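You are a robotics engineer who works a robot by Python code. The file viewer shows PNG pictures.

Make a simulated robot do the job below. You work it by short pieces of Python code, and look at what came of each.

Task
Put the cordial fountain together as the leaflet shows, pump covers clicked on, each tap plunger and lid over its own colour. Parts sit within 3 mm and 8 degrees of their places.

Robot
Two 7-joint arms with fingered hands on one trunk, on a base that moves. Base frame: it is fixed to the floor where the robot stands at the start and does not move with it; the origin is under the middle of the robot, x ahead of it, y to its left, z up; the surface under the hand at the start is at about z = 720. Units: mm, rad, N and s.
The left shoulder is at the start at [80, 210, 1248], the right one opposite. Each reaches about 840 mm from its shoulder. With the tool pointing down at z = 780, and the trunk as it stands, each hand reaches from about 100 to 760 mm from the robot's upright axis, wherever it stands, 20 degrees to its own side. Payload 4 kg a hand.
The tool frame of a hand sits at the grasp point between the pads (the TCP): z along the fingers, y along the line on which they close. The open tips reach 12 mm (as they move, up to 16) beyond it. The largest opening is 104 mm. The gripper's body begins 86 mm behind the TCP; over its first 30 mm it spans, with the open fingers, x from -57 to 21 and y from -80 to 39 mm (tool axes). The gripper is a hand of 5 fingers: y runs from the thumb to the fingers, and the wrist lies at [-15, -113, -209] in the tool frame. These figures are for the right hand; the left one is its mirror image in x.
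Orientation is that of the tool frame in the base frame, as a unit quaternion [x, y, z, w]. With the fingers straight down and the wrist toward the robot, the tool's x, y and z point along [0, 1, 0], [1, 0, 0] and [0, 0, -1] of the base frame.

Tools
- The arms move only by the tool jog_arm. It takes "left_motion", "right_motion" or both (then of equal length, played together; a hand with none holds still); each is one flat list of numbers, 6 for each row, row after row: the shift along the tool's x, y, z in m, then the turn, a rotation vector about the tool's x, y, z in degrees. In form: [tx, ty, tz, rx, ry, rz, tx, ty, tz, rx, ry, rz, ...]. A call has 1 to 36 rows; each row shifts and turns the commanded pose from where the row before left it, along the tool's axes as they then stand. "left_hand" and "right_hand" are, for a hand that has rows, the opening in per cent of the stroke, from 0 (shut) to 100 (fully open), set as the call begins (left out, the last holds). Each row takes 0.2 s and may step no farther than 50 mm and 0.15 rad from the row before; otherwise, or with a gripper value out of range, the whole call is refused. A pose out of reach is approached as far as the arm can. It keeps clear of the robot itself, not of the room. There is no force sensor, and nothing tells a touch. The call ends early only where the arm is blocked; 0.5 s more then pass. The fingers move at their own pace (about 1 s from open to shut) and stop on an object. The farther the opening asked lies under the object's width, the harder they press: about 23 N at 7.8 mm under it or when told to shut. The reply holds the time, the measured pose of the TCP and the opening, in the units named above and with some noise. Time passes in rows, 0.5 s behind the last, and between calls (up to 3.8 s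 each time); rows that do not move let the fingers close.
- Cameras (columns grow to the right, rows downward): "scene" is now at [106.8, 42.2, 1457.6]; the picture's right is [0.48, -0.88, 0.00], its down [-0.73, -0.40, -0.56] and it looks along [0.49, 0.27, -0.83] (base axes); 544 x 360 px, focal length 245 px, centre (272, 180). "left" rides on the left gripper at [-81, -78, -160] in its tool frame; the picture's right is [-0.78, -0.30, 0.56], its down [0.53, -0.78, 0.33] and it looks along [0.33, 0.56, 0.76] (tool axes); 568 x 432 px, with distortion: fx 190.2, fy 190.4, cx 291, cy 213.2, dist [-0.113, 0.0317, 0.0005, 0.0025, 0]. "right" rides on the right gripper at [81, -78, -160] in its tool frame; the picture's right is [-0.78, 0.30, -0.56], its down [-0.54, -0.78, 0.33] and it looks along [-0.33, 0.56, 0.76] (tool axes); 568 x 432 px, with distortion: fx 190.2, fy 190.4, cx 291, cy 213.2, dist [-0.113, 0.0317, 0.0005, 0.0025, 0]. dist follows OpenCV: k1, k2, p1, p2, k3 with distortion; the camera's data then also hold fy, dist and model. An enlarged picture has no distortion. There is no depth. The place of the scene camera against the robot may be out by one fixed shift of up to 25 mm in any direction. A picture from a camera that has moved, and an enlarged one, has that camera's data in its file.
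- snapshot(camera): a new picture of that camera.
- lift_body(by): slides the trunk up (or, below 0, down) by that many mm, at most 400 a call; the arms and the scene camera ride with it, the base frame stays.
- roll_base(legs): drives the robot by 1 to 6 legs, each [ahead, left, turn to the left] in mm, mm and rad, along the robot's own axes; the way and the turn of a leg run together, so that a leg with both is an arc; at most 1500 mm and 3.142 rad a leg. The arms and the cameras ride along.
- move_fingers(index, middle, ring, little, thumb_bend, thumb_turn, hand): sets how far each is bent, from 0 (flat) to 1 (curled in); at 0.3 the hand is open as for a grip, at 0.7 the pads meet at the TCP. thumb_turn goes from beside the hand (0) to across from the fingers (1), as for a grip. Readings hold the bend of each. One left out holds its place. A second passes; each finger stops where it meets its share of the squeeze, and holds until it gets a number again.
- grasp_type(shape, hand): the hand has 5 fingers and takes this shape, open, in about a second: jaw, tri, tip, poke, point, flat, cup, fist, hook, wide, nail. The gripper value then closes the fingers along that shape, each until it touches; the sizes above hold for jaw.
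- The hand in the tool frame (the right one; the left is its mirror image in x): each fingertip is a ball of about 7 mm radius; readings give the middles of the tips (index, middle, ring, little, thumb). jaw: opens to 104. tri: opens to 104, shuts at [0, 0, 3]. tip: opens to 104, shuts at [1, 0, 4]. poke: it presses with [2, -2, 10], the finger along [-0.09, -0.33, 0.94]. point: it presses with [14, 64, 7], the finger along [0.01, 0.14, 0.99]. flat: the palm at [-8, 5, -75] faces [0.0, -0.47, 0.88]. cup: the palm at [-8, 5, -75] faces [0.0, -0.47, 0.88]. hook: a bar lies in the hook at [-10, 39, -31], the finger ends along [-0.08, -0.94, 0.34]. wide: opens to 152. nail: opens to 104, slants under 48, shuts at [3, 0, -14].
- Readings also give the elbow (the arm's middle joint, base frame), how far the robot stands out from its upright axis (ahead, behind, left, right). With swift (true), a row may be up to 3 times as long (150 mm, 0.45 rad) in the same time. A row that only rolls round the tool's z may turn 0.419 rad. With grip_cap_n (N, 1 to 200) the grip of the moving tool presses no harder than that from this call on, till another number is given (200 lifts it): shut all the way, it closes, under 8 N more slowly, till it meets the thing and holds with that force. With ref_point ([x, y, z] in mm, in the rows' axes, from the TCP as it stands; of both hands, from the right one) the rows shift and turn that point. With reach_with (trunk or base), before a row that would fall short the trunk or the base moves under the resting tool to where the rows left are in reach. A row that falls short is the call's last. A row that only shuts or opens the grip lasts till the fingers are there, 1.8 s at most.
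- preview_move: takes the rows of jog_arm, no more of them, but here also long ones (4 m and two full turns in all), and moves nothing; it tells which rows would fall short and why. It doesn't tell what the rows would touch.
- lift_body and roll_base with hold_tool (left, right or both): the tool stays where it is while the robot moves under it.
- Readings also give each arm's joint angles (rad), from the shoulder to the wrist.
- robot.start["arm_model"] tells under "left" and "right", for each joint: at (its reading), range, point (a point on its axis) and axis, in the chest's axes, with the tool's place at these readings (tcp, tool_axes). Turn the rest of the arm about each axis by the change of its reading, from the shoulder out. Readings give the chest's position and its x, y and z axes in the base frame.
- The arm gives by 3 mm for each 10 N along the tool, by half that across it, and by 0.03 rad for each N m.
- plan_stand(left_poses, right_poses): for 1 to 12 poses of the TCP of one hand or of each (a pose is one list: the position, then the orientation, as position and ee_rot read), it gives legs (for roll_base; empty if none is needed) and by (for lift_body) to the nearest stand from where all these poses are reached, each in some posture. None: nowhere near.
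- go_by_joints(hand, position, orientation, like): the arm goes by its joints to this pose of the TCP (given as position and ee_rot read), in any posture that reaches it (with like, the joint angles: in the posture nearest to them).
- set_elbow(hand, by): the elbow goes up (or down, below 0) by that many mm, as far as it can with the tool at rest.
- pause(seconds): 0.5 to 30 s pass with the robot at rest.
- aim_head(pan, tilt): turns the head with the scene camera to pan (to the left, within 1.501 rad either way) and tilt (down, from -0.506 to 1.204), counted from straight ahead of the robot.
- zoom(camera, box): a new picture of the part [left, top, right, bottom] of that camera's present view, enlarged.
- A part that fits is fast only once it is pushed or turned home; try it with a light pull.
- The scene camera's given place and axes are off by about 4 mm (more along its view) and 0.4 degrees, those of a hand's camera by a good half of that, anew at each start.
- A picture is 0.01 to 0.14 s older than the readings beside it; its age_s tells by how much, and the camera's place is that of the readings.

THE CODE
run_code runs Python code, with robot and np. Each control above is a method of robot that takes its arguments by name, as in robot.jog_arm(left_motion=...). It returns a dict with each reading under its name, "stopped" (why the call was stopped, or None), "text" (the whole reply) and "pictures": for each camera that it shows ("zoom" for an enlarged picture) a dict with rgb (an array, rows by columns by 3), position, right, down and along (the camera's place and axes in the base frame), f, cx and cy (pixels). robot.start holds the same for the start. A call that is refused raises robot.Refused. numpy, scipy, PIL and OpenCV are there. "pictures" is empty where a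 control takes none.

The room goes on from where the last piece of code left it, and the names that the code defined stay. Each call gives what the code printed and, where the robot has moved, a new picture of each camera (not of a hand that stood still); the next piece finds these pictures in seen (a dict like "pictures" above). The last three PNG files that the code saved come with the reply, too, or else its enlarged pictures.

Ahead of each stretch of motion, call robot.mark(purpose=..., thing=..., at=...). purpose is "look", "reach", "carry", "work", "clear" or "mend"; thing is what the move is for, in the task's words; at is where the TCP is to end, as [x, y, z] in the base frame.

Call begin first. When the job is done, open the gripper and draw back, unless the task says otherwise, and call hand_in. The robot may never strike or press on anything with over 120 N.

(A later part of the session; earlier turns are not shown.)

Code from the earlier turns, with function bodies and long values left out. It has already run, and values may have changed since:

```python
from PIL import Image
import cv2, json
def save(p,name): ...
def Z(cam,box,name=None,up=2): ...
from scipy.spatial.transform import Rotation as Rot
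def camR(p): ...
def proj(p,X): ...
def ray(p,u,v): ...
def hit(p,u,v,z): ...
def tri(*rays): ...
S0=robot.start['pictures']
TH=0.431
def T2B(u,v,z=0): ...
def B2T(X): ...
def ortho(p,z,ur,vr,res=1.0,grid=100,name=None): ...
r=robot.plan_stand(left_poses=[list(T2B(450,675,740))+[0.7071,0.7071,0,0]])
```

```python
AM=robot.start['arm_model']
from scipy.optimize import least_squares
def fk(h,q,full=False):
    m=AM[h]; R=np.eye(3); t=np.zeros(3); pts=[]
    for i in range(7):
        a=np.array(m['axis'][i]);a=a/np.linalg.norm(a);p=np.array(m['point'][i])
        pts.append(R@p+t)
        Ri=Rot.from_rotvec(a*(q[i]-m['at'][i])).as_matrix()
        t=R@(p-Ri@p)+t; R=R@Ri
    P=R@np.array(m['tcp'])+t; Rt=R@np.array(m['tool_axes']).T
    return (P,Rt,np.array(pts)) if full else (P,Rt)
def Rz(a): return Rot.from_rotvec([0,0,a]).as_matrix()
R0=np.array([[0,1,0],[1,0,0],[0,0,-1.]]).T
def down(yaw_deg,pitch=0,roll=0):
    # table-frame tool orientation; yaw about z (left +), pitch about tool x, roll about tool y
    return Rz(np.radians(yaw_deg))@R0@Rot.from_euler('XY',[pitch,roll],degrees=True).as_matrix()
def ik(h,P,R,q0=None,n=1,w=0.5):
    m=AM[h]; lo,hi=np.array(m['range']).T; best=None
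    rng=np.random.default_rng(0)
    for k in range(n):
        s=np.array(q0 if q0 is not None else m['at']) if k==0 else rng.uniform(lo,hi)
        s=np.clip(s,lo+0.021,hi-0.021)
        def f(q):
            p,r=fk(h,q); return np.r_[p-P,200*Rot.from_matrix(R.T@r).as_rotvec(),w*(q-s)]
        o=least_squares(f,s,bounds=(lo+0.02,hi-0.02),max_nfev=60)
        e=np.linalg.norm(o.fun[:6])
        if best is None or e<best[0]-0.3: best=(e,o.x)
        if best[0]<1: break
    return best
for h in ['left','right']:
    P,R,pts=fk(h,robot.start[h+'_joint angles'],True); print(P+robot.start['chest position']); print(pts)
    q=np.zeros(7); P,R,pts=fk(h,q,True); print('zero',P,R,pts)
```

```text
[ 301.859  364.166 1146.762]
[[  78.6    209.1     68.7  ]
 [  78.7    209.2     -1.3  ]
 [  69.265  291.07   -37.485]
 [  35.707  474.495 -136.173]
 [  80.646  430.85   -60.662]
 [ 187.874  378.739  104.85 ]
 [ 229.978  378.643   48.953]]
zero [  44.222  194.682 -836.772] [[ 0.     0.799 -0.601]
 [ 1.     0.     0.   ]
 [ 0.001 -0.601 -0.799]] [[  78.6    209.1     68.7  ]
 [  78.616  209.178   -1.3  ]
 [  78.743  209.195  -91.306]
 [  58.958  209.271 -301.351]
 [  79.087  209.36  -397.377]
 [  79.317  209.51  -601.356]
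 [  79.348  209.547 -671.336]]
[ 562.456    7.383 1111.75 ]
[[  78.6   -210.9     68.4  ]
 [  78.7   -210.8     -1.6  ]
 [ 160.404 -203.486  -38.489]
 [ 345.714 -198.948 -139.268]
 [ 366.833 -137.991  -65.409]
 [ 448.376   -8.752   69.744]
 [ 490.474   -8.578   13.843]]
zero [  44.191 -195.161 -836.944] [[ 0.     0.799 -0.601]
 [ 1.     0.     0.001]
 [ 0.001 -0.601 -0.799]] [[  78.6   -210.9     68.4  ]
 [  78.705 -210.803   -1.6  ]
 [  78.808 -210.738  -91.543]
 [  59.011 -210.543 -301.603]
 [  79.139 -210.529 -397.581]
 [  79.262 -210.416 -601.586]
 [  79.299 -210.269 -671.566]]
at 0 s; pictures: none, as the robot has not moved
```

```python
RT=Rz(TH)
ST={}
def upd(r):
    for k,v in r.items():
        if k not in('pictures','text'): ST[k]=v
    return r
upd(robot.start)
def baseT():
    x,y,h=ST['robot x, y, heading']; p=B2T([x,y,0]); return p[0],p[1],h-TH
def leg_to(u,v,hd=0):
    x,y,h=ST['robot x, y, heading']; d=Rz(h).T@(T2B(u,v)-np.array([x,y,0])); t=TH+hd-h
    if abs(t)<1e-4: return [d[0],d[1],0.]
    A=np.array([[np.sin(t)/t,-(1-np.cos(t))/t],[(1-np.cos(t))/t,np.sin(t)/t]])
    a=np.linalg.solve(A,d[:2]); return [float(a[0]),float(a[1]),float(t)]
robot.mark(purpose='reach',thing='drip trays and leaflet (stand square to the table)',at=list(T2B(130+303,150+365,1145)))
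L=leg_to(130,150); print(L)
r=upd(robot.roll_base(legs=[L])); print(r['text']); print(baseT())
r=upd(robot.aim_head(pan=0.25,tilt=0.92)); print(r['text'])
```

```text
[97.11150554847411, 177.53966678353257, 0.434]
time: 2.2
left_position: [186.0, 653.8, 1147.4]
left_ee_rot: [0.544, 0.839, -0.003, -0.001]
left_opening: 103.8
left_shape: jaw
left_bend: [0.3, 0.3, 0.3, 0.3, 0.3, 0.97]
left_fingertips: [[-6.6, 58.2, 3.5], [11.8, 59.4, 3.3], [28.4, 59.9, -0.1], [43.3, 57.1, -18.4], [-0.7, -58.5, 1.4]]
left_joint angles: [-1.456, -1.159, 2.466, 2.229, 1.499, -1.908, 0.274]
left_elbow: [-99.8, 647.8, 1112.7]
right_position: [568.9, 432.9, 1110.7]
right_ee_rot: [0.545, 0.839, -0.002, 0.0]
right_opening: 103.3
right_shape: jaw
right_bend: [0.3, 0.3, 0.3, 0.3, 0.3, 0.97]
right_fingertips: [[6.1, 57.8, 4.1], [-11.2, 59.1, 4.3], [-28.1, 59.5, -0.1], [-42.3, 57.4, -18.8], [-0.1, -59.0, 1.3]]
right_joint angles: [-0.089, 1.148, -0.646, 1.424, 0.262, -1.862, 0.723]
right_elbow: [454.9, 159.5, 1109.4]
trunk travel left (down, up): [-623.0, 217.0]
robot x, y, heading: [59.2, 194.5, 0.418]
stands out: [641.0, 270.0, 540.0, 280.0]
chest position: [57.3, 198.5, 1250.4]
chest axes: [[0.9136, 0.4066, -0.0009], [-0.4066, 0.9136, -0.0001], [0.0007, 0.0005, 1.0]]
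head pan, tilt: [0.501, 0.976]
(np.float64(135.04419106862403), np.float64(151.9801186294476), -0.013000000000000012)
time: 3.4
left_position: [186.0, 656.9, 1145.9]
left_ee_rot: [0.544, 0.839, -0.003, -0.001]
left_opening: 103.8
left_shape: jaw
left_bend: [0.3, 0.3, 0.3, 0.3, 0.3, 0.97]
left_fingertips: [[-6.6, 58.2, 3.5], [11.8, 59.4, 3.3], [28.4, 59.9, -0.1], [43.3, 57.1, -18.4], [-0.7, -58.5, 1.4]]
left_joint angles: [-1.456, -1.159, 2.466, 2.229, 1.499, -1.908, 0.274]
left_elbow: [-99.8, 647.8, 1112.7]
right_position: [570.3, 434.0, 1111.1]
right_ee_rot: [0.545, 0.839, -0.002, 0.0]
right_opening: 103.3
right_shape: jaw
right_bend: [0.3, 0.3, 0.3, 0.3, 0.3, 0.97]
right_fingertips: [[6.1, 57.8, 4.1], [-11.2, 59.1, 4.3], [-28.1, 59.5, -0.1], [-42.3, 57.4, -18.8], [-0.1, -59.0, 1.3]]
right_joint angles: [-0.089, 1.148, -0.646, 1.424, 0.262, -1.861, 0.723]
right_elbow: [454.9, 159.5, 1109.4]
trunk travel left (down, up): [-623.0, 217.0]
robot x, y, heading: [59.3, 194.5, 0.418]
stands out: [641.0, 270.0, 540.0, 279.0]
chest position: [57.7, 198.5, 1250.5]
chest axes: [[0.9136, 0.4065, -0.001], [-0.4065, 0.9136, -0.0007], [0.0007, 0.001, 1.0]]
head pan, tilt: [0.251, 0.92]
at 3 s; pictures: scene, right, left
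```

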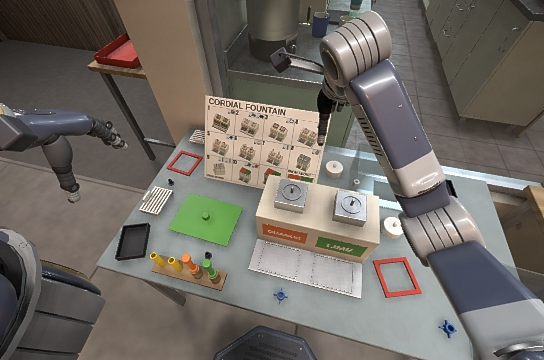

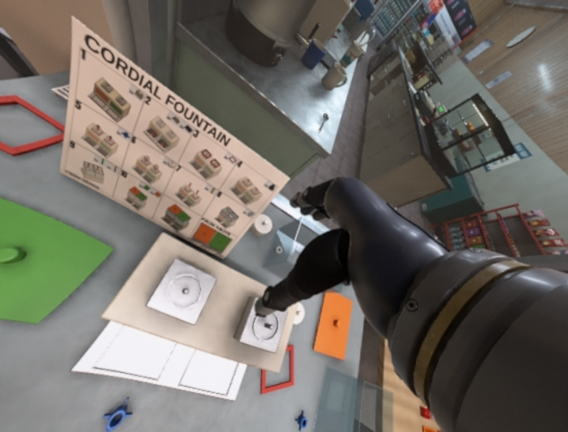

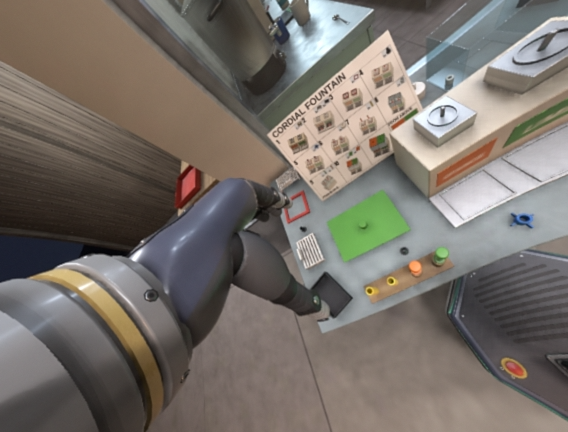

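```python
PIC={}
def scaled(p,up):
    q=dict(p); im=Image.fromarray(p['rgb']); q['rgb']=np.array(im.resize((im.width*up,im.height*up),Image.LANCZOS))
    for k in('f','cx','cy','fy'):
        if k in q: q[k]=q[k]*up
    return q
def Z(cam,box,name=None,up=2,key=None):
    p=scaled(robot.zoom(camera=cam,box=[float(b) for b in box])['pictures']['zoom'],up)
    if name: save(p,name+'.png')
    PIC[key or name]=p
    return p
Z('right',[65,40,185,135],'a')
Z('right',[160,120,280,215],'b')
Z('right',[130,170,250,262],'c')
```

```text
at 3 s; pictures: a.png, b.png, c.png
```

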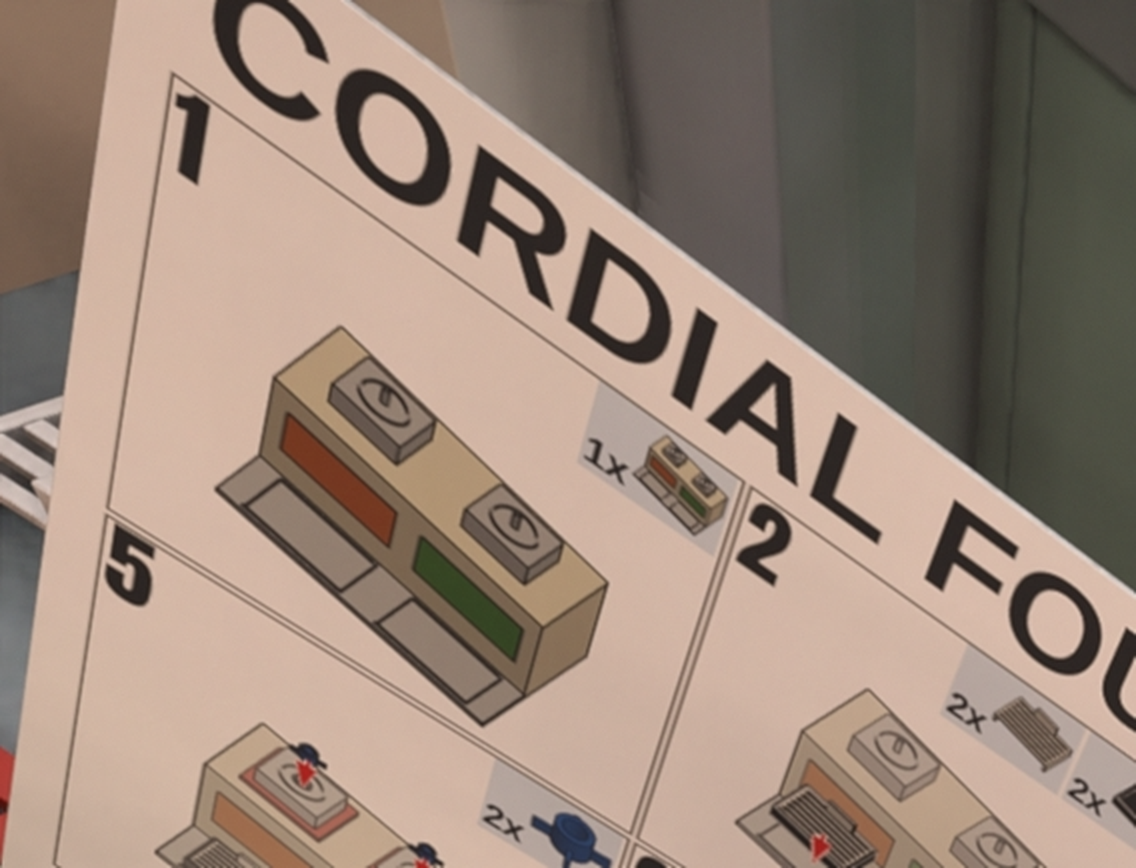

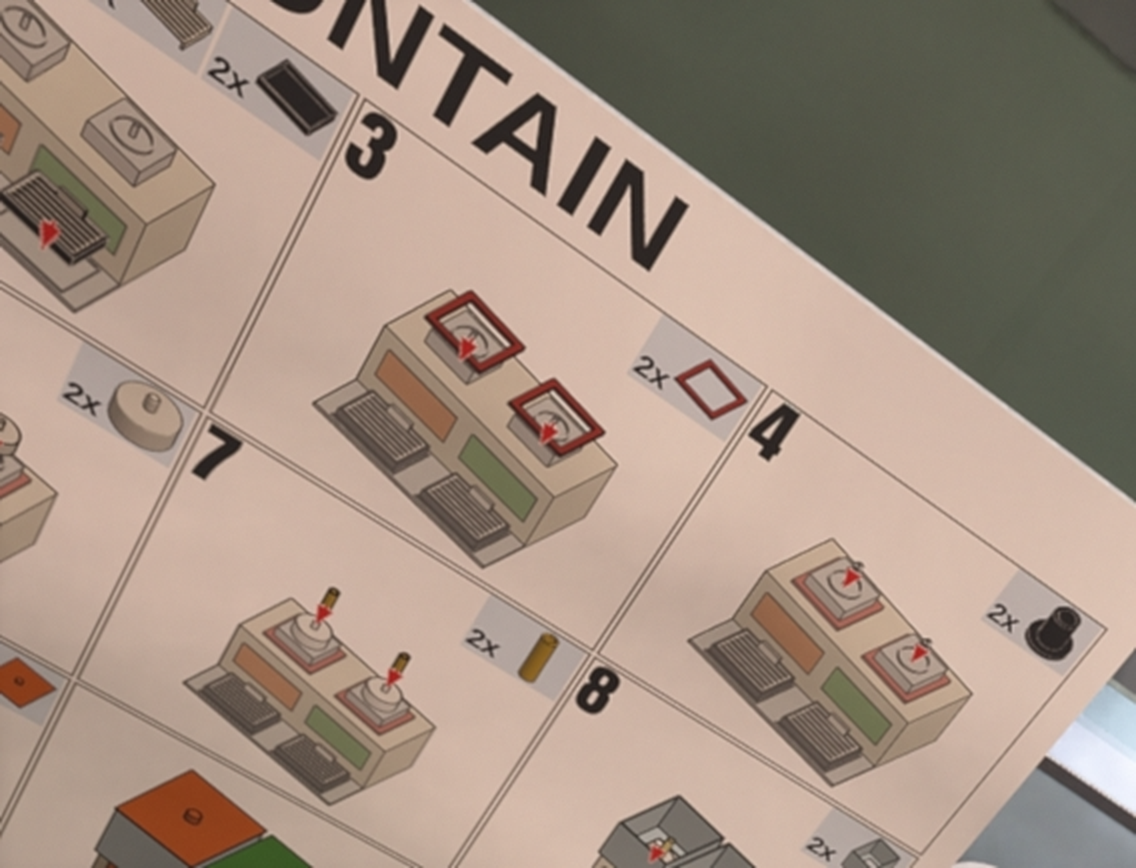

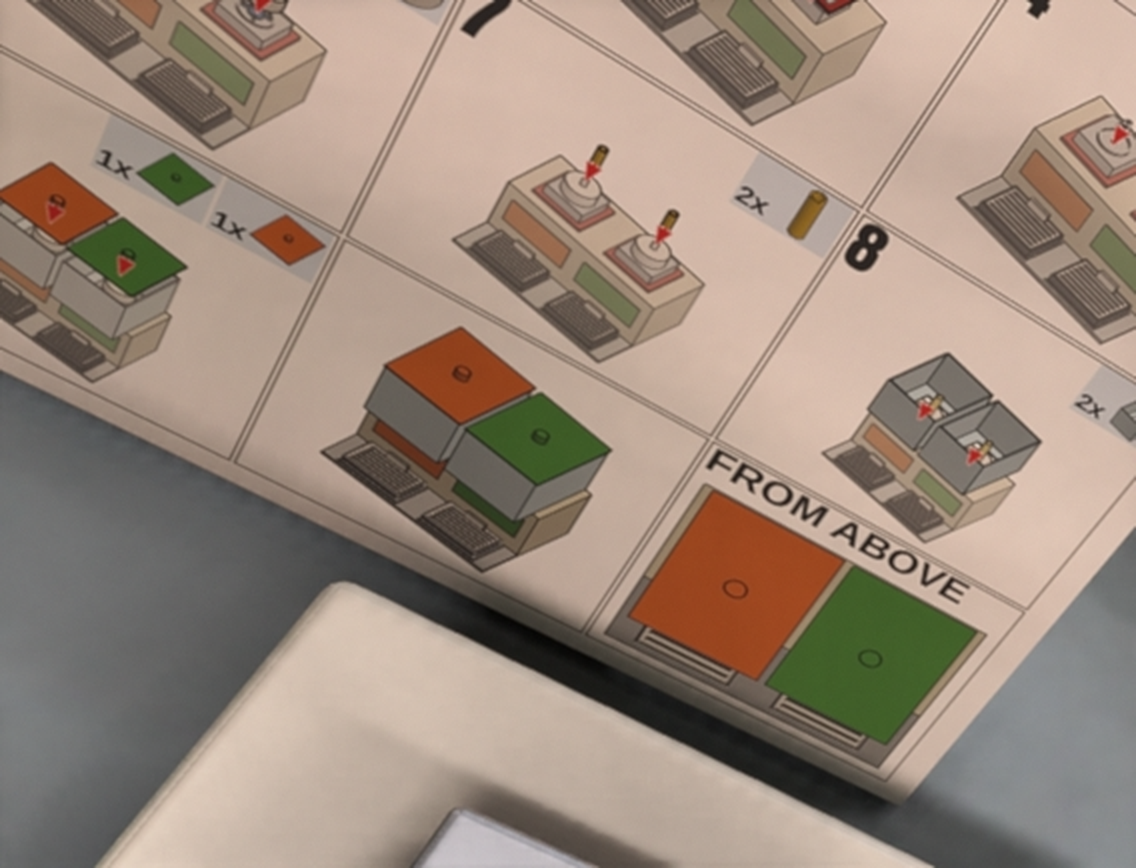

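```python
Z('scene',[200,100,270,146],'a')
Z('scene',[200,132,280,185],'b')
Z('scene',[130,115,230,200],'c')
```

```text
at 3 s; pictures: a.png, b.png, c.png
```

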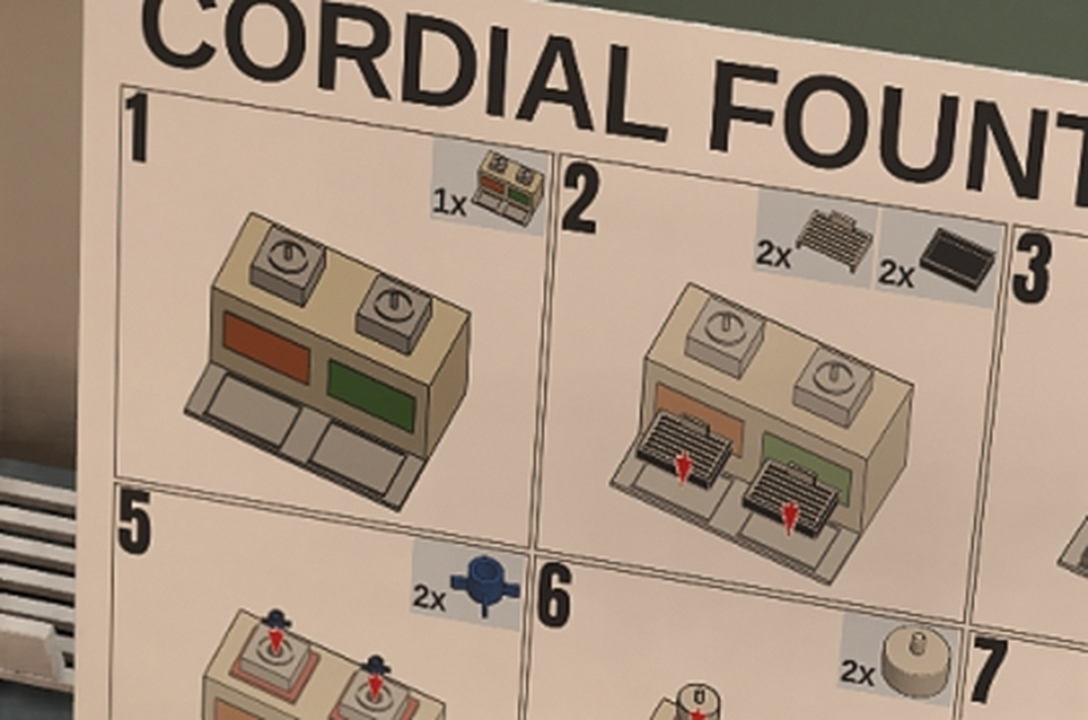

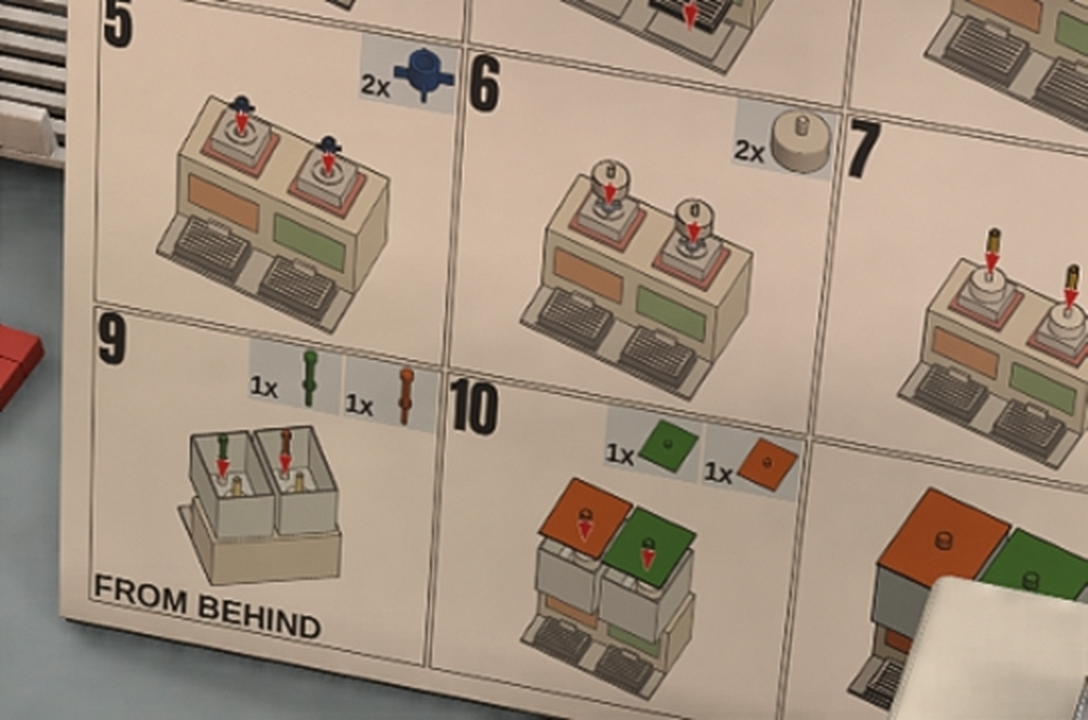

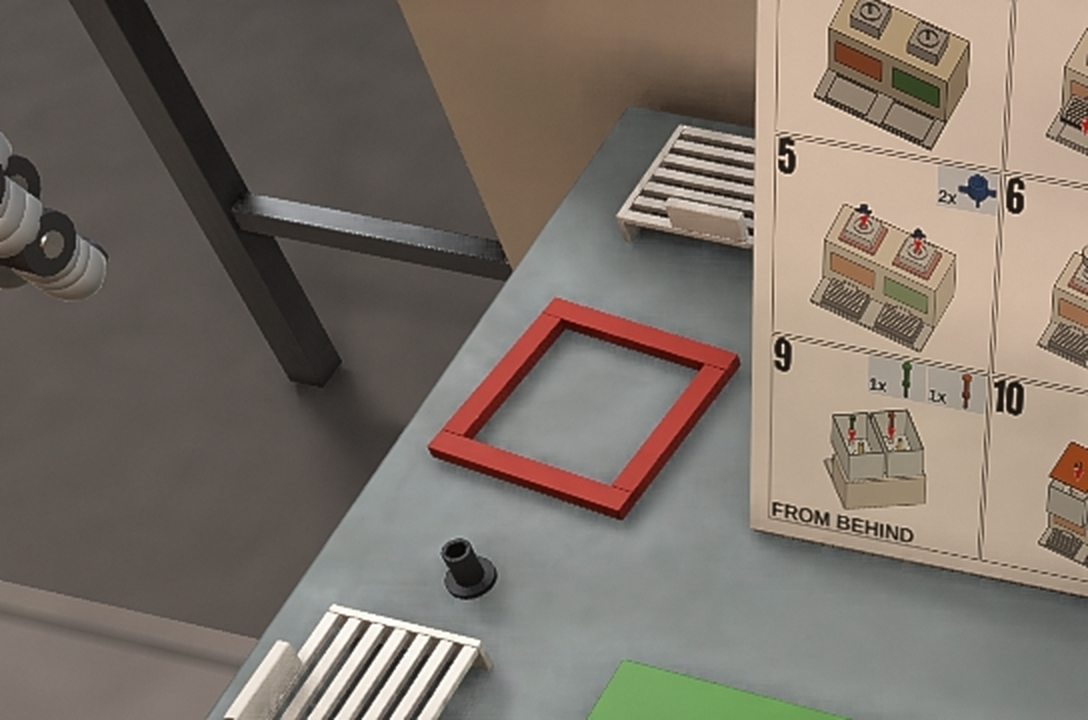

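```python
CAL={c:np.zeros(6) for c in('scene','left','right')}; CAL['shift']=np.zeros(3)
def toT(p,cam,cal=None):
    cal=cal or CAL
    raw=p.get('raw') or dict(position=RT.T@np.array(p['position'],float),M=camR(p)@RT,hd=ST['robot x, y, heading'][2]-TH)
    c=cal[cam]; M=Rot.from_rotvec(c[3:]).as_matrix()@raw['M']
    pos=raw['position']+raw['M'].T@c[:3]
    if cam=='scene': pos=pos+Rz(raw['hd'])@cal['shift']
    q=dict(p); q.update(position=pos,right=M[0],down=M[1],along=M[2],raw=raw,cam=cam); return q
def snap(cam): return toT(robot.snapshot(camera=cam)['pictures'][cam],cam)
def Z(cam,box,name=None,up=2,key=None):
    p=toT(scaled(robot.zoom(camera=cam,box=[float(b) for b in box])['pictures']['zoom'],up),cam)
    if name: save(p,name+'.png')
    PIC[key or name]=p
    return p
def look(cam,C,half,name=None,key=None,up=2):
    p=snap(cam); C=np.array(C,float); hs=np.ones(3)*half
    pts=np.array([C+hs*np.array([a,b,c]) for a in(-1,1) for b in(-1,1) for c in(-1,1)])
    uv=proj(p,pts); H,W=p['rgb'].shape[:2]
    l,t=np.maximum(uv.min(0),0); r_,b=np.minimum(uv.max(0),[W,H])
    return Z(cam,[l,t,r_,b],name,up,key)
def ortho(p,z,ur,vr,res=0.25,grid=10,name=None,alpha=0.2,lab=None):
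    us=np.arange(ur[1],ur[0],-res)-res/2; vs=np.arange(vr[1],vr[0],-res)-res/2
    V,U=np.meshgrid(vs,us)
    X=np.stack([U,V,np.full_like(U,z)],-1).reshape(-1,3)
    uv=proj(p,X).reshape(U.shape+(2,)).astype(np.float32)
    im=cv2.remap(np.ascontiguousarray(p['rgb']),uv[...,0]-0.5,uv[...,1]-0.5,cv2.INTER_CUBIC)
    if grid:
        ov=im.copy(); gu=np.arange(np.ceil(ur[0]/grid)*grid,ur[1],grid); gv=np.arange(np.ceil(vr[0]/grid)*grid,vr[1],grid)
        for u in gu: y=int(round((ur[1]-u)/res)); cv2.line(ov,(0,y),(im.shape[1],y),(0,255,255),1)
        for v in gv: x=int(round((vr[1]-v)/res)); cv2.line(ov,(x,0),(x,im.shape[0]),(0,255,255),1)
        im=cv2.addWeighted(im,1-alpha,ov,alpha,0)
        for u in gu: y=int(round((ur[1]-u)/res)); cv2.putText(im,'%d'%u,(2,y+3),0,0.36,(255,255,0),1)
        for v in gv: x=int(round((vr[1]-v)/res)); cv2.putText(im,'%d'%v,(x-10,12),0,0.36,(255,255,0),1)
    if name: save(im,name+'.png')
    return im
for c,n in zip(['scene','left','right'],'abc'):
    look(c,(590,125,810),(130,170,100),n,key='f1_'+c)
```

```text
at 3 s; pictures: a.png, b.png, c.png
```

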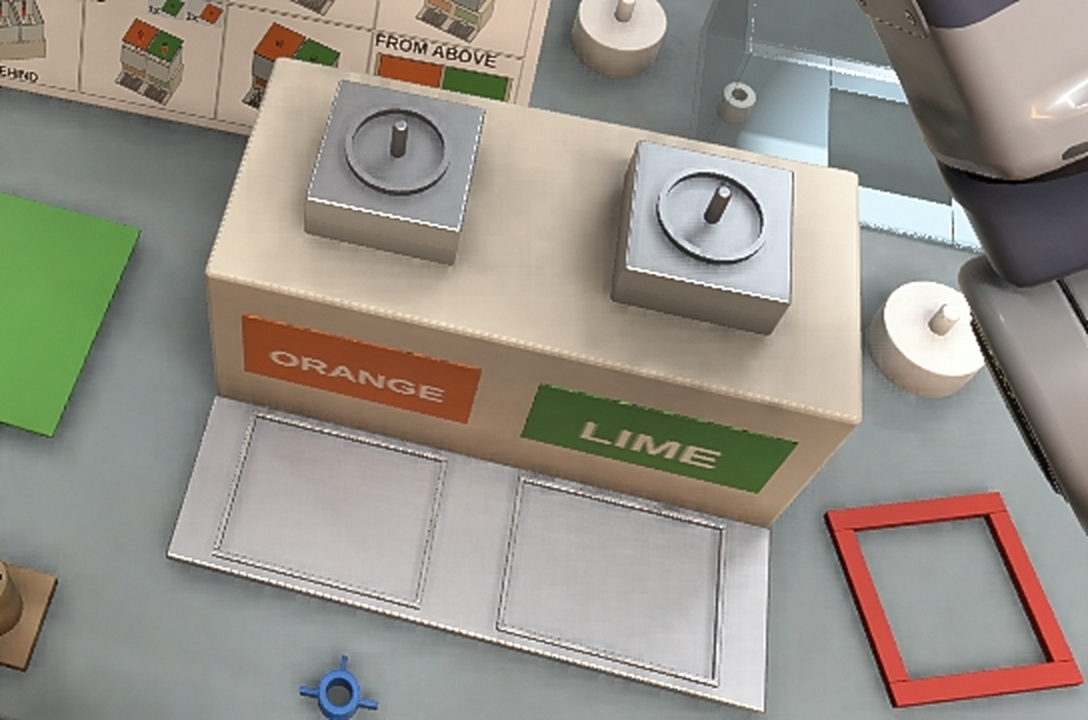

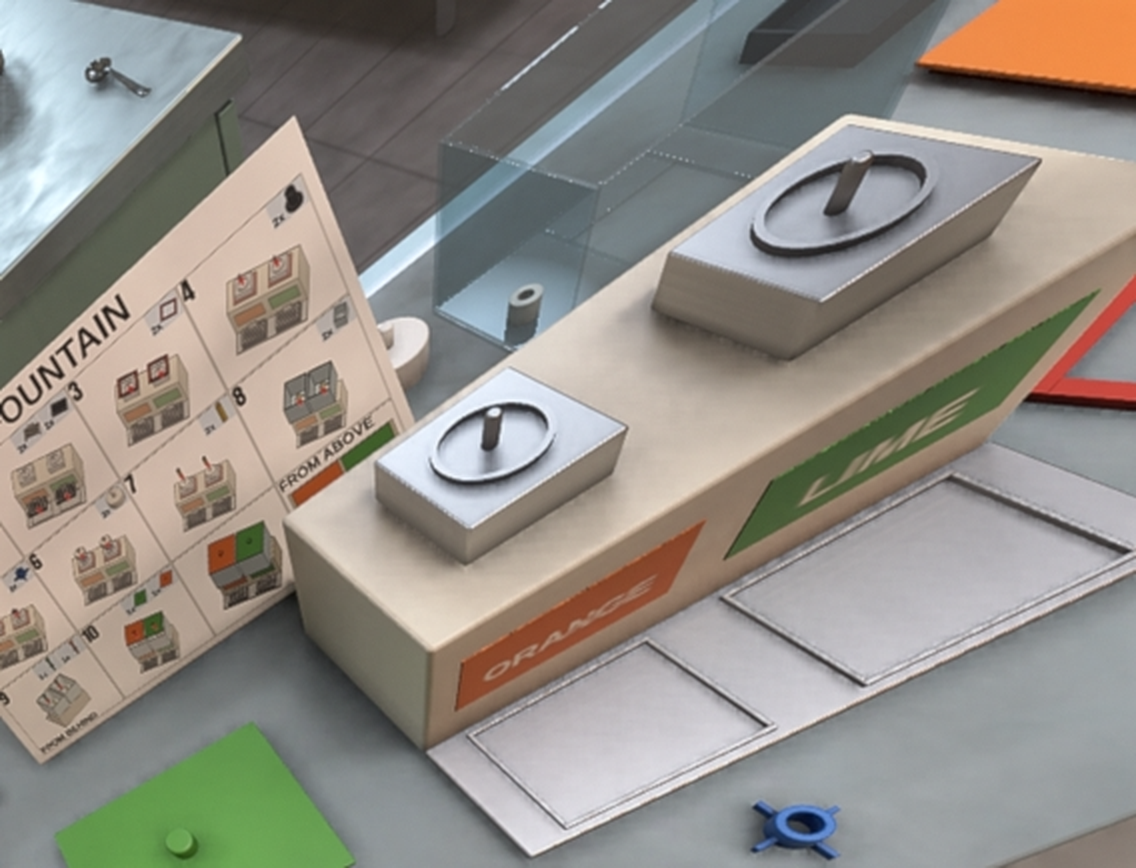

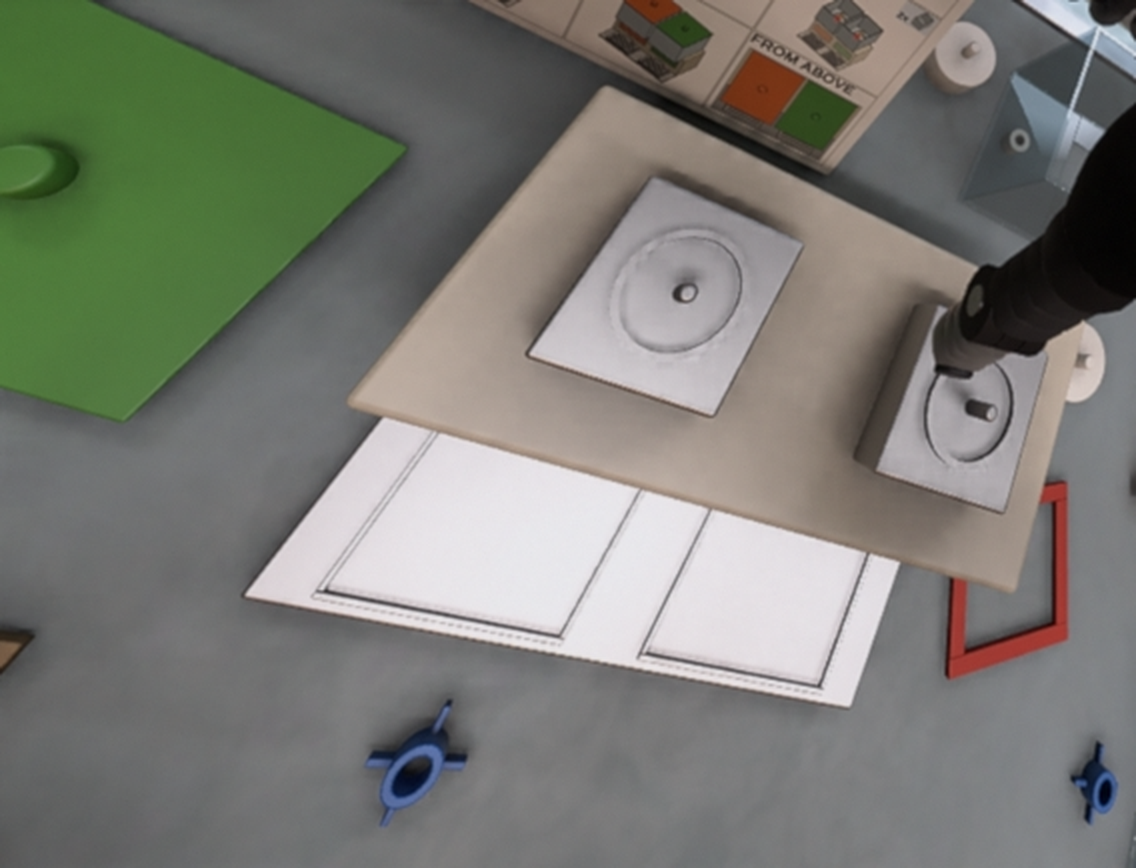

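```python
OBS=[]
def add(key,**pts):
    for n,uv in pts.items(): OBS.append((key,n,np.array(uv,float)))
add('f1_scene',pinL=(400,123),pinR=(724,191),LBL=(341,81),LBR=(486,108),LFR=(462,231),LFL=(305,200),RBL=(638,141),RBR=(793,171),RFR=(790,301),RFL=(623,268),aFL=(167,554),aFR=(765,711),I1=(339,694),gBR=(141,229),gFR=(52,435))
add('f1_left',pinL=(493,412),pinR=(863,158),LBL=(375,461),LBR=(510,367),LFR=(628,427),LFL=(470,527),RBL=(668,252),RBR=(846,124),RFR=(1041,159),RFL=(821,301),aFL=(530,854),I1=(806,822),gBR=(251,723))
add('f1_right',pinL=(686,293),pinR=(990,413),LBL=(652,177),LBR=(803,244),LFR=(713,414),LFL=(527,355),RFR=(1004,511),RFL=(876,470),aFL=(245,595),aFR=(850,707),I1=(411,776),gBR=(406,148),gFR=(123,419))
np.set_printoptions(precision=1,suppress=True,linewidth=160)
for n in dict.fromkeys(o[1] for o in OBS):
    rs=[ray(PIC[k],*uv) for k,m,uv in OBS if m==n and 'scene' not in k]
    if len(rs)>1:
        X,e=tri(*rs); o,d=[ray(PIC[k],*uv) for k,m,uv in OBS if m==n and 'scene' in k][0]
        print(n,X,e,(X-o)-d*((X-o)@d))
# zooms of the left group
for c,n in zip(['scene','left','right'],'abc'):
    look(c,(560,570,740),(190,160,30),n,key='g1_'+c)
```

```text
pinL [630.6 205.  941.7] [3.9, 3.9] [ 1.8 -9.5  0.6]
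pinR [629.4  45.2 938.2] [5.2, 5.2] [ -0.4 -10.4   2.1]
LBL [669.1 242.6 918.2] [3.5, 3.5] [ 3.3 -9.3  1.3]
LBR [668.5 165.6 916.9] [4.7, 4.7] [ 1.3 -8.7  1. ]
LFR [592.5 165.6 914.8] [4.9, 4.9] [ 1.1 -9.   0.7]
LFL [592.9 242.7 917. ] [3.8, 3.8] [  3.7 -10.6   0.8]
RFR [591.6   5.2 913.1] [5.2, 5.2] [ -0.9 -11.4   2.7]
RFL [591.8  83.6 914.5] [4.4, 4.4] [  1.2 -12.1   2.5]
aFL [459.6 288.2 733. ] [4.2, 4.2] [  1.7 -11.2  -1.4]
I1 [410.6 180.  739.7] [5.2, 5.2] [  1.5 -11.1   0.1]
gBR [655.7 369.1 732.2] [3.6, 3.6] [ 1.4 -8.4 -1.6]
at 3 s; pictures: a.png, b.png, c.png
```

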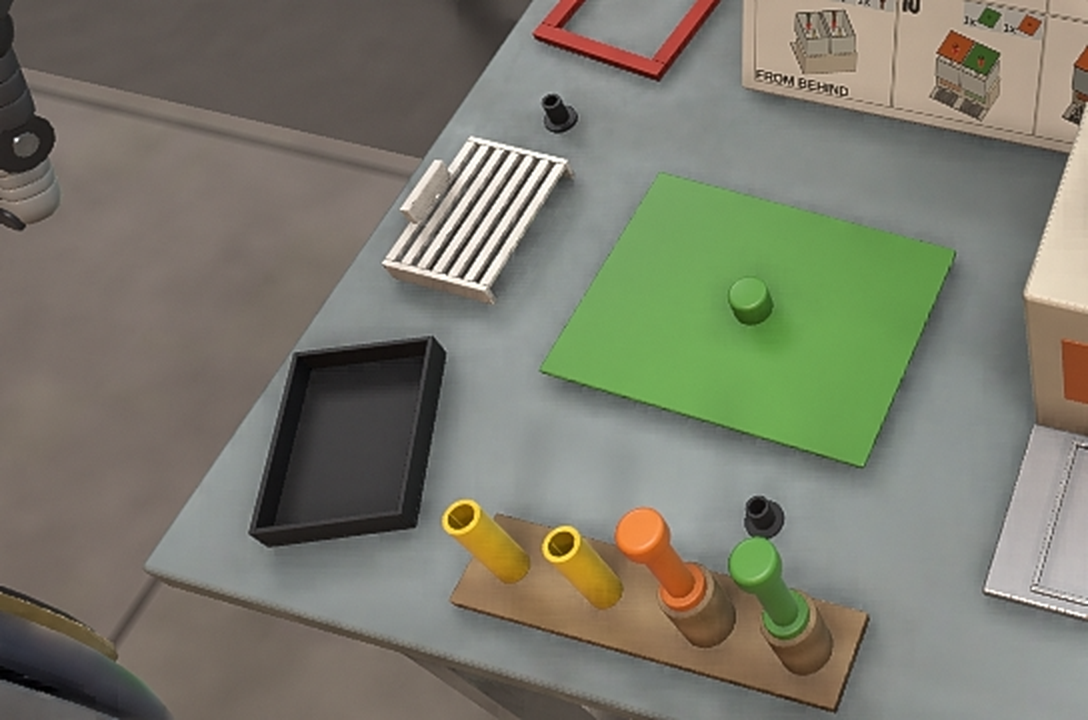

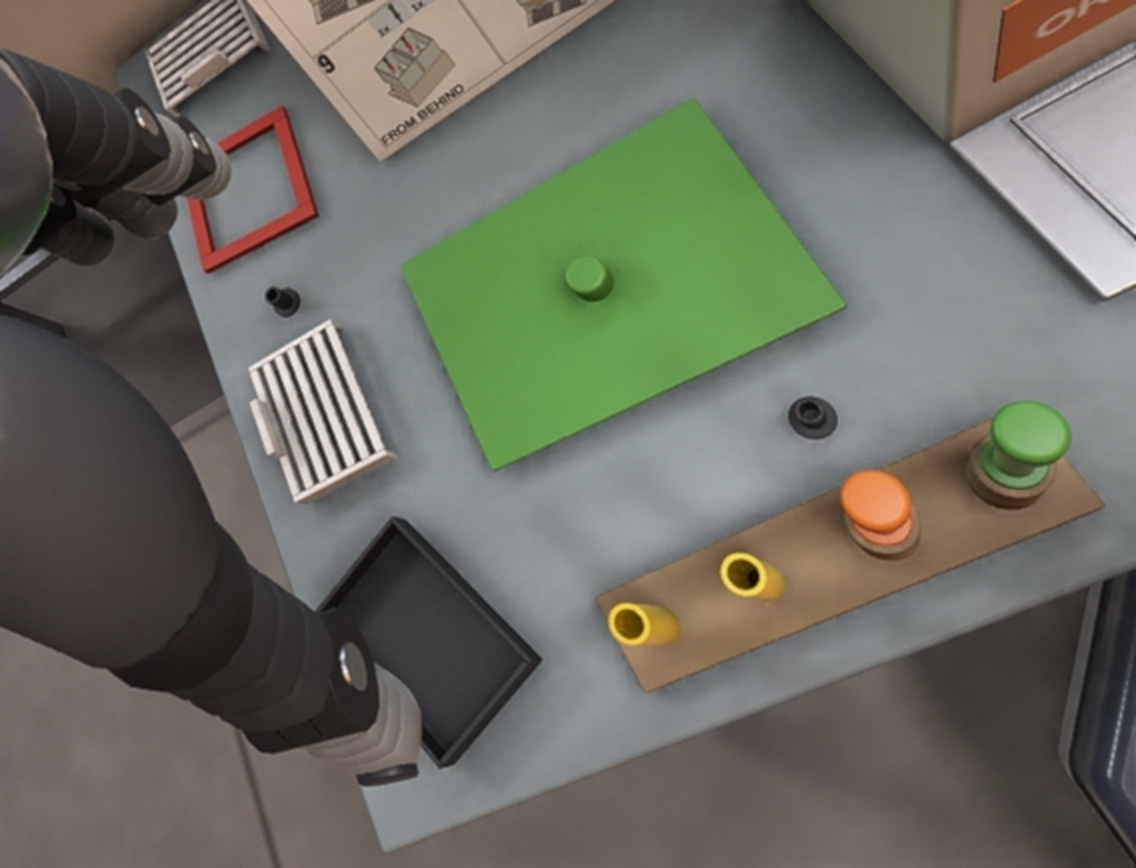

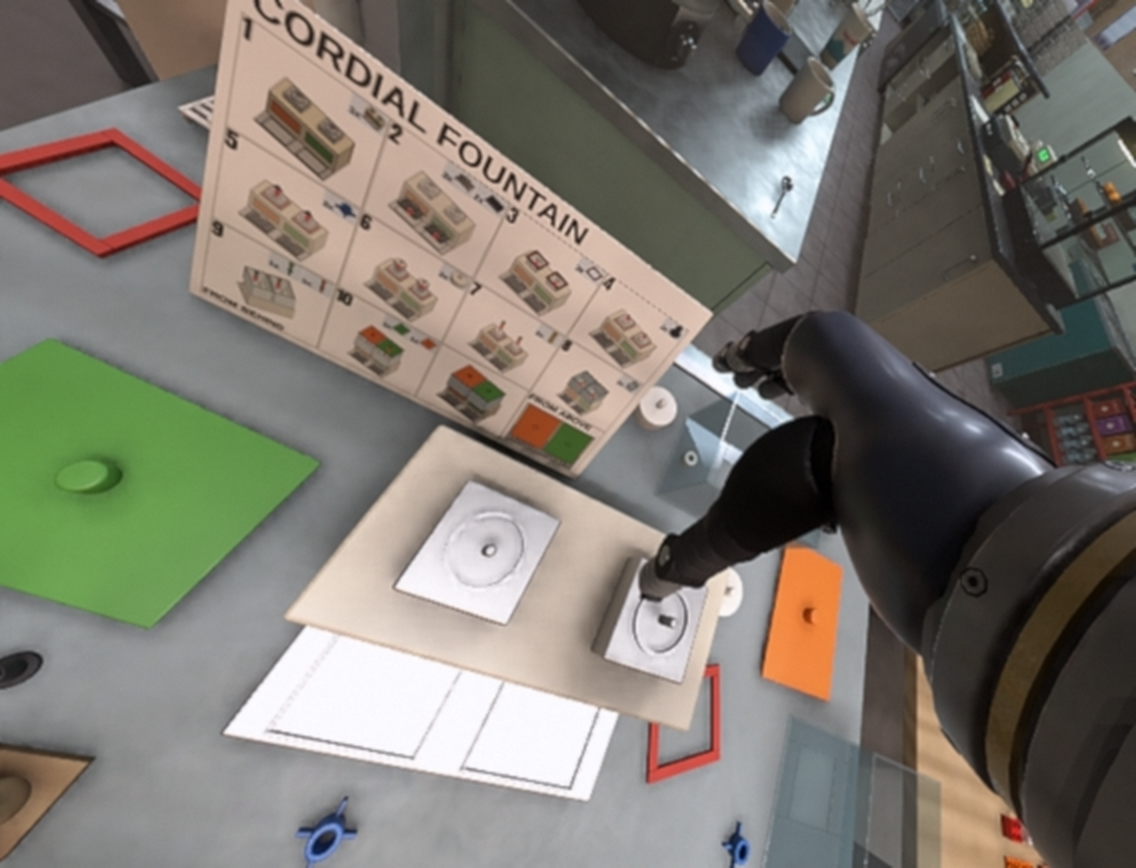

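```python
np.set_printoptions(precision=4,suppress=True,linewidth=180)
for i in range(3):
    r=upd(robot.pause(seconds=0.5))
    print(r['left_position'],r['left_ee_rot'],r['right_position'],r['chest position'],r['robot x, y, heading'])
    for c in('left','right','scene'):
        p=robot.snapshot(camera=c)['pictures'][c]; print('   ',c,p['position'],p['along'],p['right'])
```

```text
[186.0, 656.8, 1145.9] [0.544, 0.839, -0.003, -0.001] [570.3, 434.0, 1111.1] [57.7, 198.4, 1250.5] [59.3, 194.5, 0.418]
    left [ 147.1  549.6 1306.5] [ 0.3703  0.5281 -0.7642] [ 0.0432 -0.8316 -0.5537]
    right [ 465.3  475.9 1268.2] [ 0.6436 -0.0803 -0.7611] [ 0.5864 -0.5873  0.5579]
    scene [ 155.7  267.3 1462.6] [ 0.4745  0.3755 -0.7961] [ 0.6209 -0.7839  0.0004]
[186.0, 656.8, 1145.9] [0.544, 0.839, -0.003, -0.001] [570.3, 434.0, 1111.1] [57.7, 198.4, 1250.5] [59.2, 194.5, 0.418]
    left [ 147.1  549.6 1306.5] [ 0.3703  0.5281 -0.7642] [ 0.0432 -0.8316 -0.5537]
    right [ 465.3  475.9 1268.2] [ 0.6436 -0.0803 -0.7612] [ 0.5864 -0.5873  0.5578]
    scene [ 155.7  267.3 1462.6] [ 0.4745  0.3755 -0.7961] [ 0.6209 -0.7839  0.0004]
[186.0, 656.8, 1145.9] [0.544, 0.839, -0.003, -0.001] [570.3, 434.0, 1111.1] [57.7, 198.4, 1250.5] [59.3, 194.5, 0.418]
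    left [ 147.1  549.6 1306.5] [ 0.3703  0.5281 -0.7642] [ 0.0431 -0.8316 -0.5537]
    right [ 465.3  475.9 1268.2] [ 0.6436 -0.0803 -0.7612] [ 0.5864 -0.5873  0.5578]
    scene [ 155.7  267.3 1462.6] [ 0.4745  0.3755 -0.7961] [ 0.6209 -0.7839  0.0004]
at 5 s; pictures: scene
```

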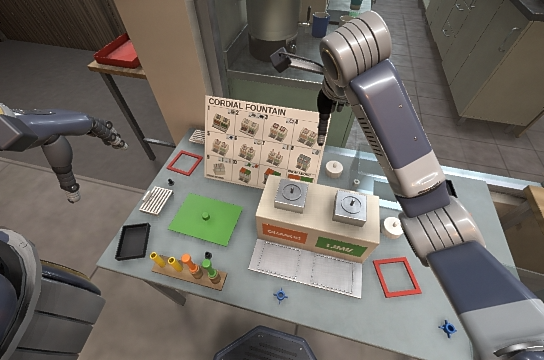

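```python
np.set_printoptions(precision=3,suppress=True,linewidth=180)
def chk(r,pics):
    for h in('left','right'):
        R=Rot.from_quat(r[h+'_ee_rot']).as_matrix(); P=np.array(r[h+'_position']); p=pics[h]
        M=camR(p)
        print(h,'cam in tool',R.T@(p['position']-P), Rot.from_matrix(R.T@M.T).as_rotvec())
        Pf,Rf=fk(h,r[h+'_joint angles']); C=np.array(r['chest axes']).T
        Pf=C@Pf+r['chest position']; Rf=C@Rf
        print('   by fk     ',Rf.T@(p['position']-Pf), Rot.from_matrix(Rf.T@M.T).as_rotvec(), Pf-P)
chk(robot.start,S0)
chk(ST,{h:robot.snapshot(camera=h)['pictures'][h] for h in('left','right')})
```

```text
left cam in tool [ -81.737  -78.911 -159.773] [-0.674 -0.671 -2.508]
   by fk      [ -80.229  -77.135 -158.503] [-0.674 -0.67  -2.508] [-1.645 -1.497  1.342]
right cam in tool [  80.924  -79.124 -157.974] [-0.677  0.672  2.506]
   by fk      [  81.376  -75.82  -158.373] [-0.676  0.67   2.508] [-2.983 -0.501 -0.216]
left cam in tool [ -82.251  -80.238 -159.981] [-0.672 -0.675 -2.505]
   by fk      [ -79.59   -77.058 -160.337] [-0.671 -0.669 -2.508] [-0.924 -3.382  0.091]
right cam in tool [  80.623  -79.427 -157.011] [-0.674  0.675  2.506]
   by fk      [  81.483  -77.571 -157.857] [-0.675  0.672  2.505] [-1.212 -1.181 -0.853]
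at 5 s; pictures: none, as the robot has not moved
```

```python
def old(cam,box,key):
    z=scaled(robot.zoom(camera=cam,box=box)['pictures']['zoom'],2)
    for k in('position','right','down','along'): z[k]=S0[cam][k]
    q=toT(z,cam); q['raw']['hd']=-TH; PIC[key]=q
old('scene',[260,90,400,190],'o1'); old('left',[215,135,335,235],'o2'); old('left',[215,270,375,420],'o3')
old('left',[340,60,560,200],'o4'); old('right',[80,70,290,230],'o5'); old('right',[0,230,360,432],'o6'); old('scene',[330,160,470,270],'o7')
add('o1',pinR=(67,311),RFR=(158,428),RBR=(167,292),oBL=(623,361),oFL=(656,668),T2BL=(603,202),T2BR=(790,200),T2FR=(817,292),T2FL=(616,298),C2=(429,475),C1=(58,180),seat1=(202,278))
add('o2',pinL=(715,699),pinR=(1035,259),LBL=(617,762),LBR=(759,568),LFR=(915,686),RBL=(905,358),RBR=(1051,160),RFL=(1087,455),C1=(728,327),seat1=(922,235),lfTR=(331,173))
add('o3',aFL=(858,120),I1=(1059,22),gBL=(385,208),gFL=(493,417),tu1=(576,602),tu2=(643,517),plO=(660,456),plG=(737,358),S1=(283,273),S2=(693,289),T1BR=(418,502),T1FL=(508,796),T1BL=(374,642))
add('o4',oBR=(208,234),oFL=(352,435),oBL=(96,392),K2BL=(287,540),K2BR=(481,530),K2FR=(443,685),K2FL=(249,679),aFR=(405,797),I2=(708,463),seat2=(974,259))
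add('o5',C1=(128,208),seat1=(349,391),C2=(573,697),T2BL=(818,433),T2BR=(965,472),T2FR=(971,562),oBL=(807,587),oBR=(1012,641),RBR=(75,494))
add('o6',K2BL=(456,190),K2BR=(605,158),K2FR=(634,268),K2FL=(483,322),aFR=(346,368),I2=(698,362),oFL=(698,157),oFR=(838,168),RFR=(209,64))
add('o7',I2=(257,445),seat2=(537,537),oFL=(188,149),K2BR=(46,151),K2FR=(122,313),tabFR=(777,672))
add('g1_scene',gBL=(660,172),gBR=(955,251),gFR=(864,465),gFL=(541,371),tu1=(461,517),tu2=(561,545),plO=(641,530),plG=(754,562),S1=(551,102),S2=(758,505),T1BL=(293,352),T1BR=(435,337),T1FR=(402,513),T1FL=(249,532),K1FL=(534,33),K1FR=(659,68),aFL=(985,591),tabFL=(145,568),G1BL=(470,138),G1BR=(569,158),G1FR=(486,288),G1FL=(383,262))
add('g1_left',gBL=(402,268),gBR=(696,99),gFR=(846,305),gFL=(493,468),tu1=(629,623),tu2=(743,574),plO=(875,499),plG=(1031,431),S1=(273,295),S2=(811,410),T1BR=(393,518),T1FR=(541,660),T1FL=(443,766),tabFL=(385,851),K1FL=(205,268),K1FR=(315,211),K1BR=(281,107),G1BL=(249,368),G1BR=(331,321),G1FR=(391,456),G1FL=(297,498),aFL=(1105,296))
add('g1_right',gBL=(49,338),gBR=(319,464),gFR=(149,627),oBL=(786,545),oFR=(829,700),oFL=(763,677),K2FL=(648,781),K2FR=(719,756),seat1=(691,458),C1=(661,403),lfTR=(712,314))
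add('f1_left',lfTR=(295,115),seat1=(526,295))
add('f1_scene',K2BL=(826,511),K2BR=(1000,492),K2FR=(1081,681),K2FL=(897,704),seat1=(739,96),C2=(953,310))
# K2 in o4 is seen turned by 90 deg: fix the names
fix={'K2BL':'K2BR','K2BR':'K2FR','K2FR':'K2FL','K2FL':'K2BL'}
OBS=[(k,fix.get(n,n) if k=='o4' else n,uv) for k,n,uv in OBS]
PT={}
def BA(obs=None,verbose=True,sig_t=0.7,sig_r=0.0015):
    obs=obs or OBS
    cnt={}
    for k,n,uv in obs: cnt.setdefault(n,set()).add(tuple(np.round(PIC[k]['raw']['position'])))
    names=[n for n in cnt if len(cnt[n])>1]; obs=[o for o in obs if o[1] in names]
    poses=list(dict.fromkeys(tuple(np.round(PIC[k]['raw']['position'])) for k,n,uv in obs))
    X0=np.array([tri(*[ray(toT(PIC[k],PIC[k]['cam']),*uv) for k,m,uv in obs if m==n])[0] for n in names])
    keys=list(dict.fromkeys(o[0] for o in obs))
    grp={k:([names.index(n) for kk,n,uv in obs if kk==k],np.array([uv for kk,n,uv in obs if kk==k])) for k in keys}
    def unpack(x):
        cal={'scene':x[0:6],'left':x[6:12],'right':x[12:18],'shift':x[18:21]}
        return cal,x[21:21+6*len(poses)].reshape(-1,6),x[21+6*len(poses):].reshape(-1,3)
    def f(x,sep=False):
        cal,pe,X=unpack(x); out=[]
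        for k in keys:
            p=PIC[k]; e=pe[poses.index(tuple(np.round(p['raw']['position'])))]
            c=dict(cal); c[p['cam']]=cal[p['cam']]+e
            q=toT(p,p['cam'],c); ids,uv=grp[k]; d=proj(q,X[ids])-uv
            out.append(d.ravel()/2.0)
        if sep: return out
        pr=[cal['scene']/([4,4,6]+[0.007]*3),cal['left']/([2.5]*3+[0.0045]*3),cal['right']/([2.5]*3+[0.0045]*3),cal['shift']/14,(pe/([sig_t]*3+[sig_r]*3)).ravel()]
        out=np.concatenate(out); out=np.sign(out)*np.sqrt(2*(np.sqrt(1+out**2)-1))
        return np.concatenate([out]+pr)
    x0=np.r_[CAL['scene'],CAL['left'],CAL['right'],CAL['shift'],np.zeros(6*len(poses)),X0.ravel()]
    o=least_squares(f,x0,x_scale='jac',max_nfev=40)
    cal,pe,X=unpack(o.x)
    if verbose:
        for k,r_ in zip(keys,f(o.x,True)):
            e=np.linalg.norm(r_.reshape(-1,2)*2,axis=1); print(k,'rms %.1f'%np.sqrt((e**2).mean()),[(names[i],round(float(a))) for i,a in zip(grp[k][0],e) if a>4.5])
        for c in cal: print(c,cal[c][:3],np.degrees(cal[c][3:]))
    return cal,dict(zip(names,X)),dict(zip(poses,pe))
np.set_printoptions(precision=2,suppress=True,linewidth=180)
cal,P_,pe=BA()
for n in P_: print(n,P_[n])
for k in pe: print(pe[k][:3],np.degrees(pe[k][3:]))
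```

```text
f1_scene rms 1.8 []
f1_left rms 1.3 []
f1_right rms 1.0 []
o1 rms 1.1 []
o2 rms 1.3 []
o3 rms 1.4 []
o4 rms 1.4 []
o5 rms 1.0 []
o6 rms 1.5 []
o7 rms 0.8 []
g1_scene rms 1.3 []
g1_left rms 1.3 []
g1_right rms 2.6 [('oBL', 7)]
scene [ 2.75  0.43 -2.51] [-0.09 -0.11  0.12]
left [-2.45  0.19  3.34] [ 0.01  0.18 -0.14]
right [ 0.82  1.69 -1.72] [ 0.12 -0.22  0.05]
shift [-0.87 -5.72  1.57] []
pinL [631.5  205.16 937.68]
pinR [629.89  45.4  937.21]
LBL [670.32 243.57 913.22]
LBR [670.11 165.05 912.12]
LFR [592.84 166.31 912.52]
LFL [593.02 243.84 912.86]
RBL [670.42  83.32 912.13]
RBR [669.49   5.72 912.44]
RFR [591.43   6.03 912.28]
RFL [591.99  83.67 911.8 ]
aFL [459.1  290.03 728.22]
aFR [455.81 -37.85 727.63]
I1 [410.22 180.77 736.02]
gBR [656.51 369.92 729.1 ]
gFR [509.38 377.51 728.95]
oBL [ 819.85 -246.45  730.05]
oFL [ 613.4  -245.47  729.58]
T2BL [ 932.29 -240.96  746.5 ]
T2BR [ 952.36 -354.69  737.97]
T2FR [ 866.14 -355.73  746.68]
C2 [ 695.02 -129.25  771.09]
C1 [900.59  78.9  769.52]
seat1 [854.91  -7.59 743.37]
lfTR [900.21 137.23 984.71]
gBL [667.77 577.48 728.02]
gFL [519.76 584.84 728.09]
tu1 [410.23 542.32 802.81]
tu2 [409.71 487.41 802.38]
plO [409.29 426.74 862.5 ]
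plG [408.63 371.68 862.13]
S1 [698.44 668.59 739.08]
S2 [468.94 422.03 743.29]
T1BR [520.04 651.35 739.57]
T1FL [389.89 681.93 742.31]
T1BL [492.87 730.02 734.37]
oBR [ 823.72 -398.99  725.09]
K2BR [ 609.1  -168.42  724.98]
K2FR [ 513.37 -204.11  721.96]
K2FL [ 477.5  -106.79  723.83]
K2BL [574.41 -71.39 722.26]
I2 [ 436.96 -259.06  737.35]
seat2 [ 399.02 -382.28  741.15]
oFR [ 614.39 -392.23  732.54]
T1FR [416.18 602.1  753.44]
K1FL [757.33 716.6  729.45]
K1FR [747.33 616.39 727.8 ]
tabFL [363.94 747.03 713.86]
G1BL [660.93 709.83 733.73]
G1BR [660.75 638.69 732.07]
G1FR [554.06 634.37 744.03]
G1FL [558.47 707.18 741.49]
[-0.05  0.25 -0.17] [ 0.04  0.03 -0.02]
[0.04 0.15 0.23] [-0.01  0.02 -0.04]
[ 0.08 -0.07 -0.21] [-0.01 -0.02 -0.03]
[ 0.13 -0.24  0.14] [-0.05 -0.03  0.02]
[-0.24 -0.14  0.03] [ 0.02 -0.    0.02]
[-0.01  0.2   0.08] [ 0.02 -0.01  0.04]
at 5 s; pictures: 064_zoom.png, 065_zoom.png, 066_zoom.png
```

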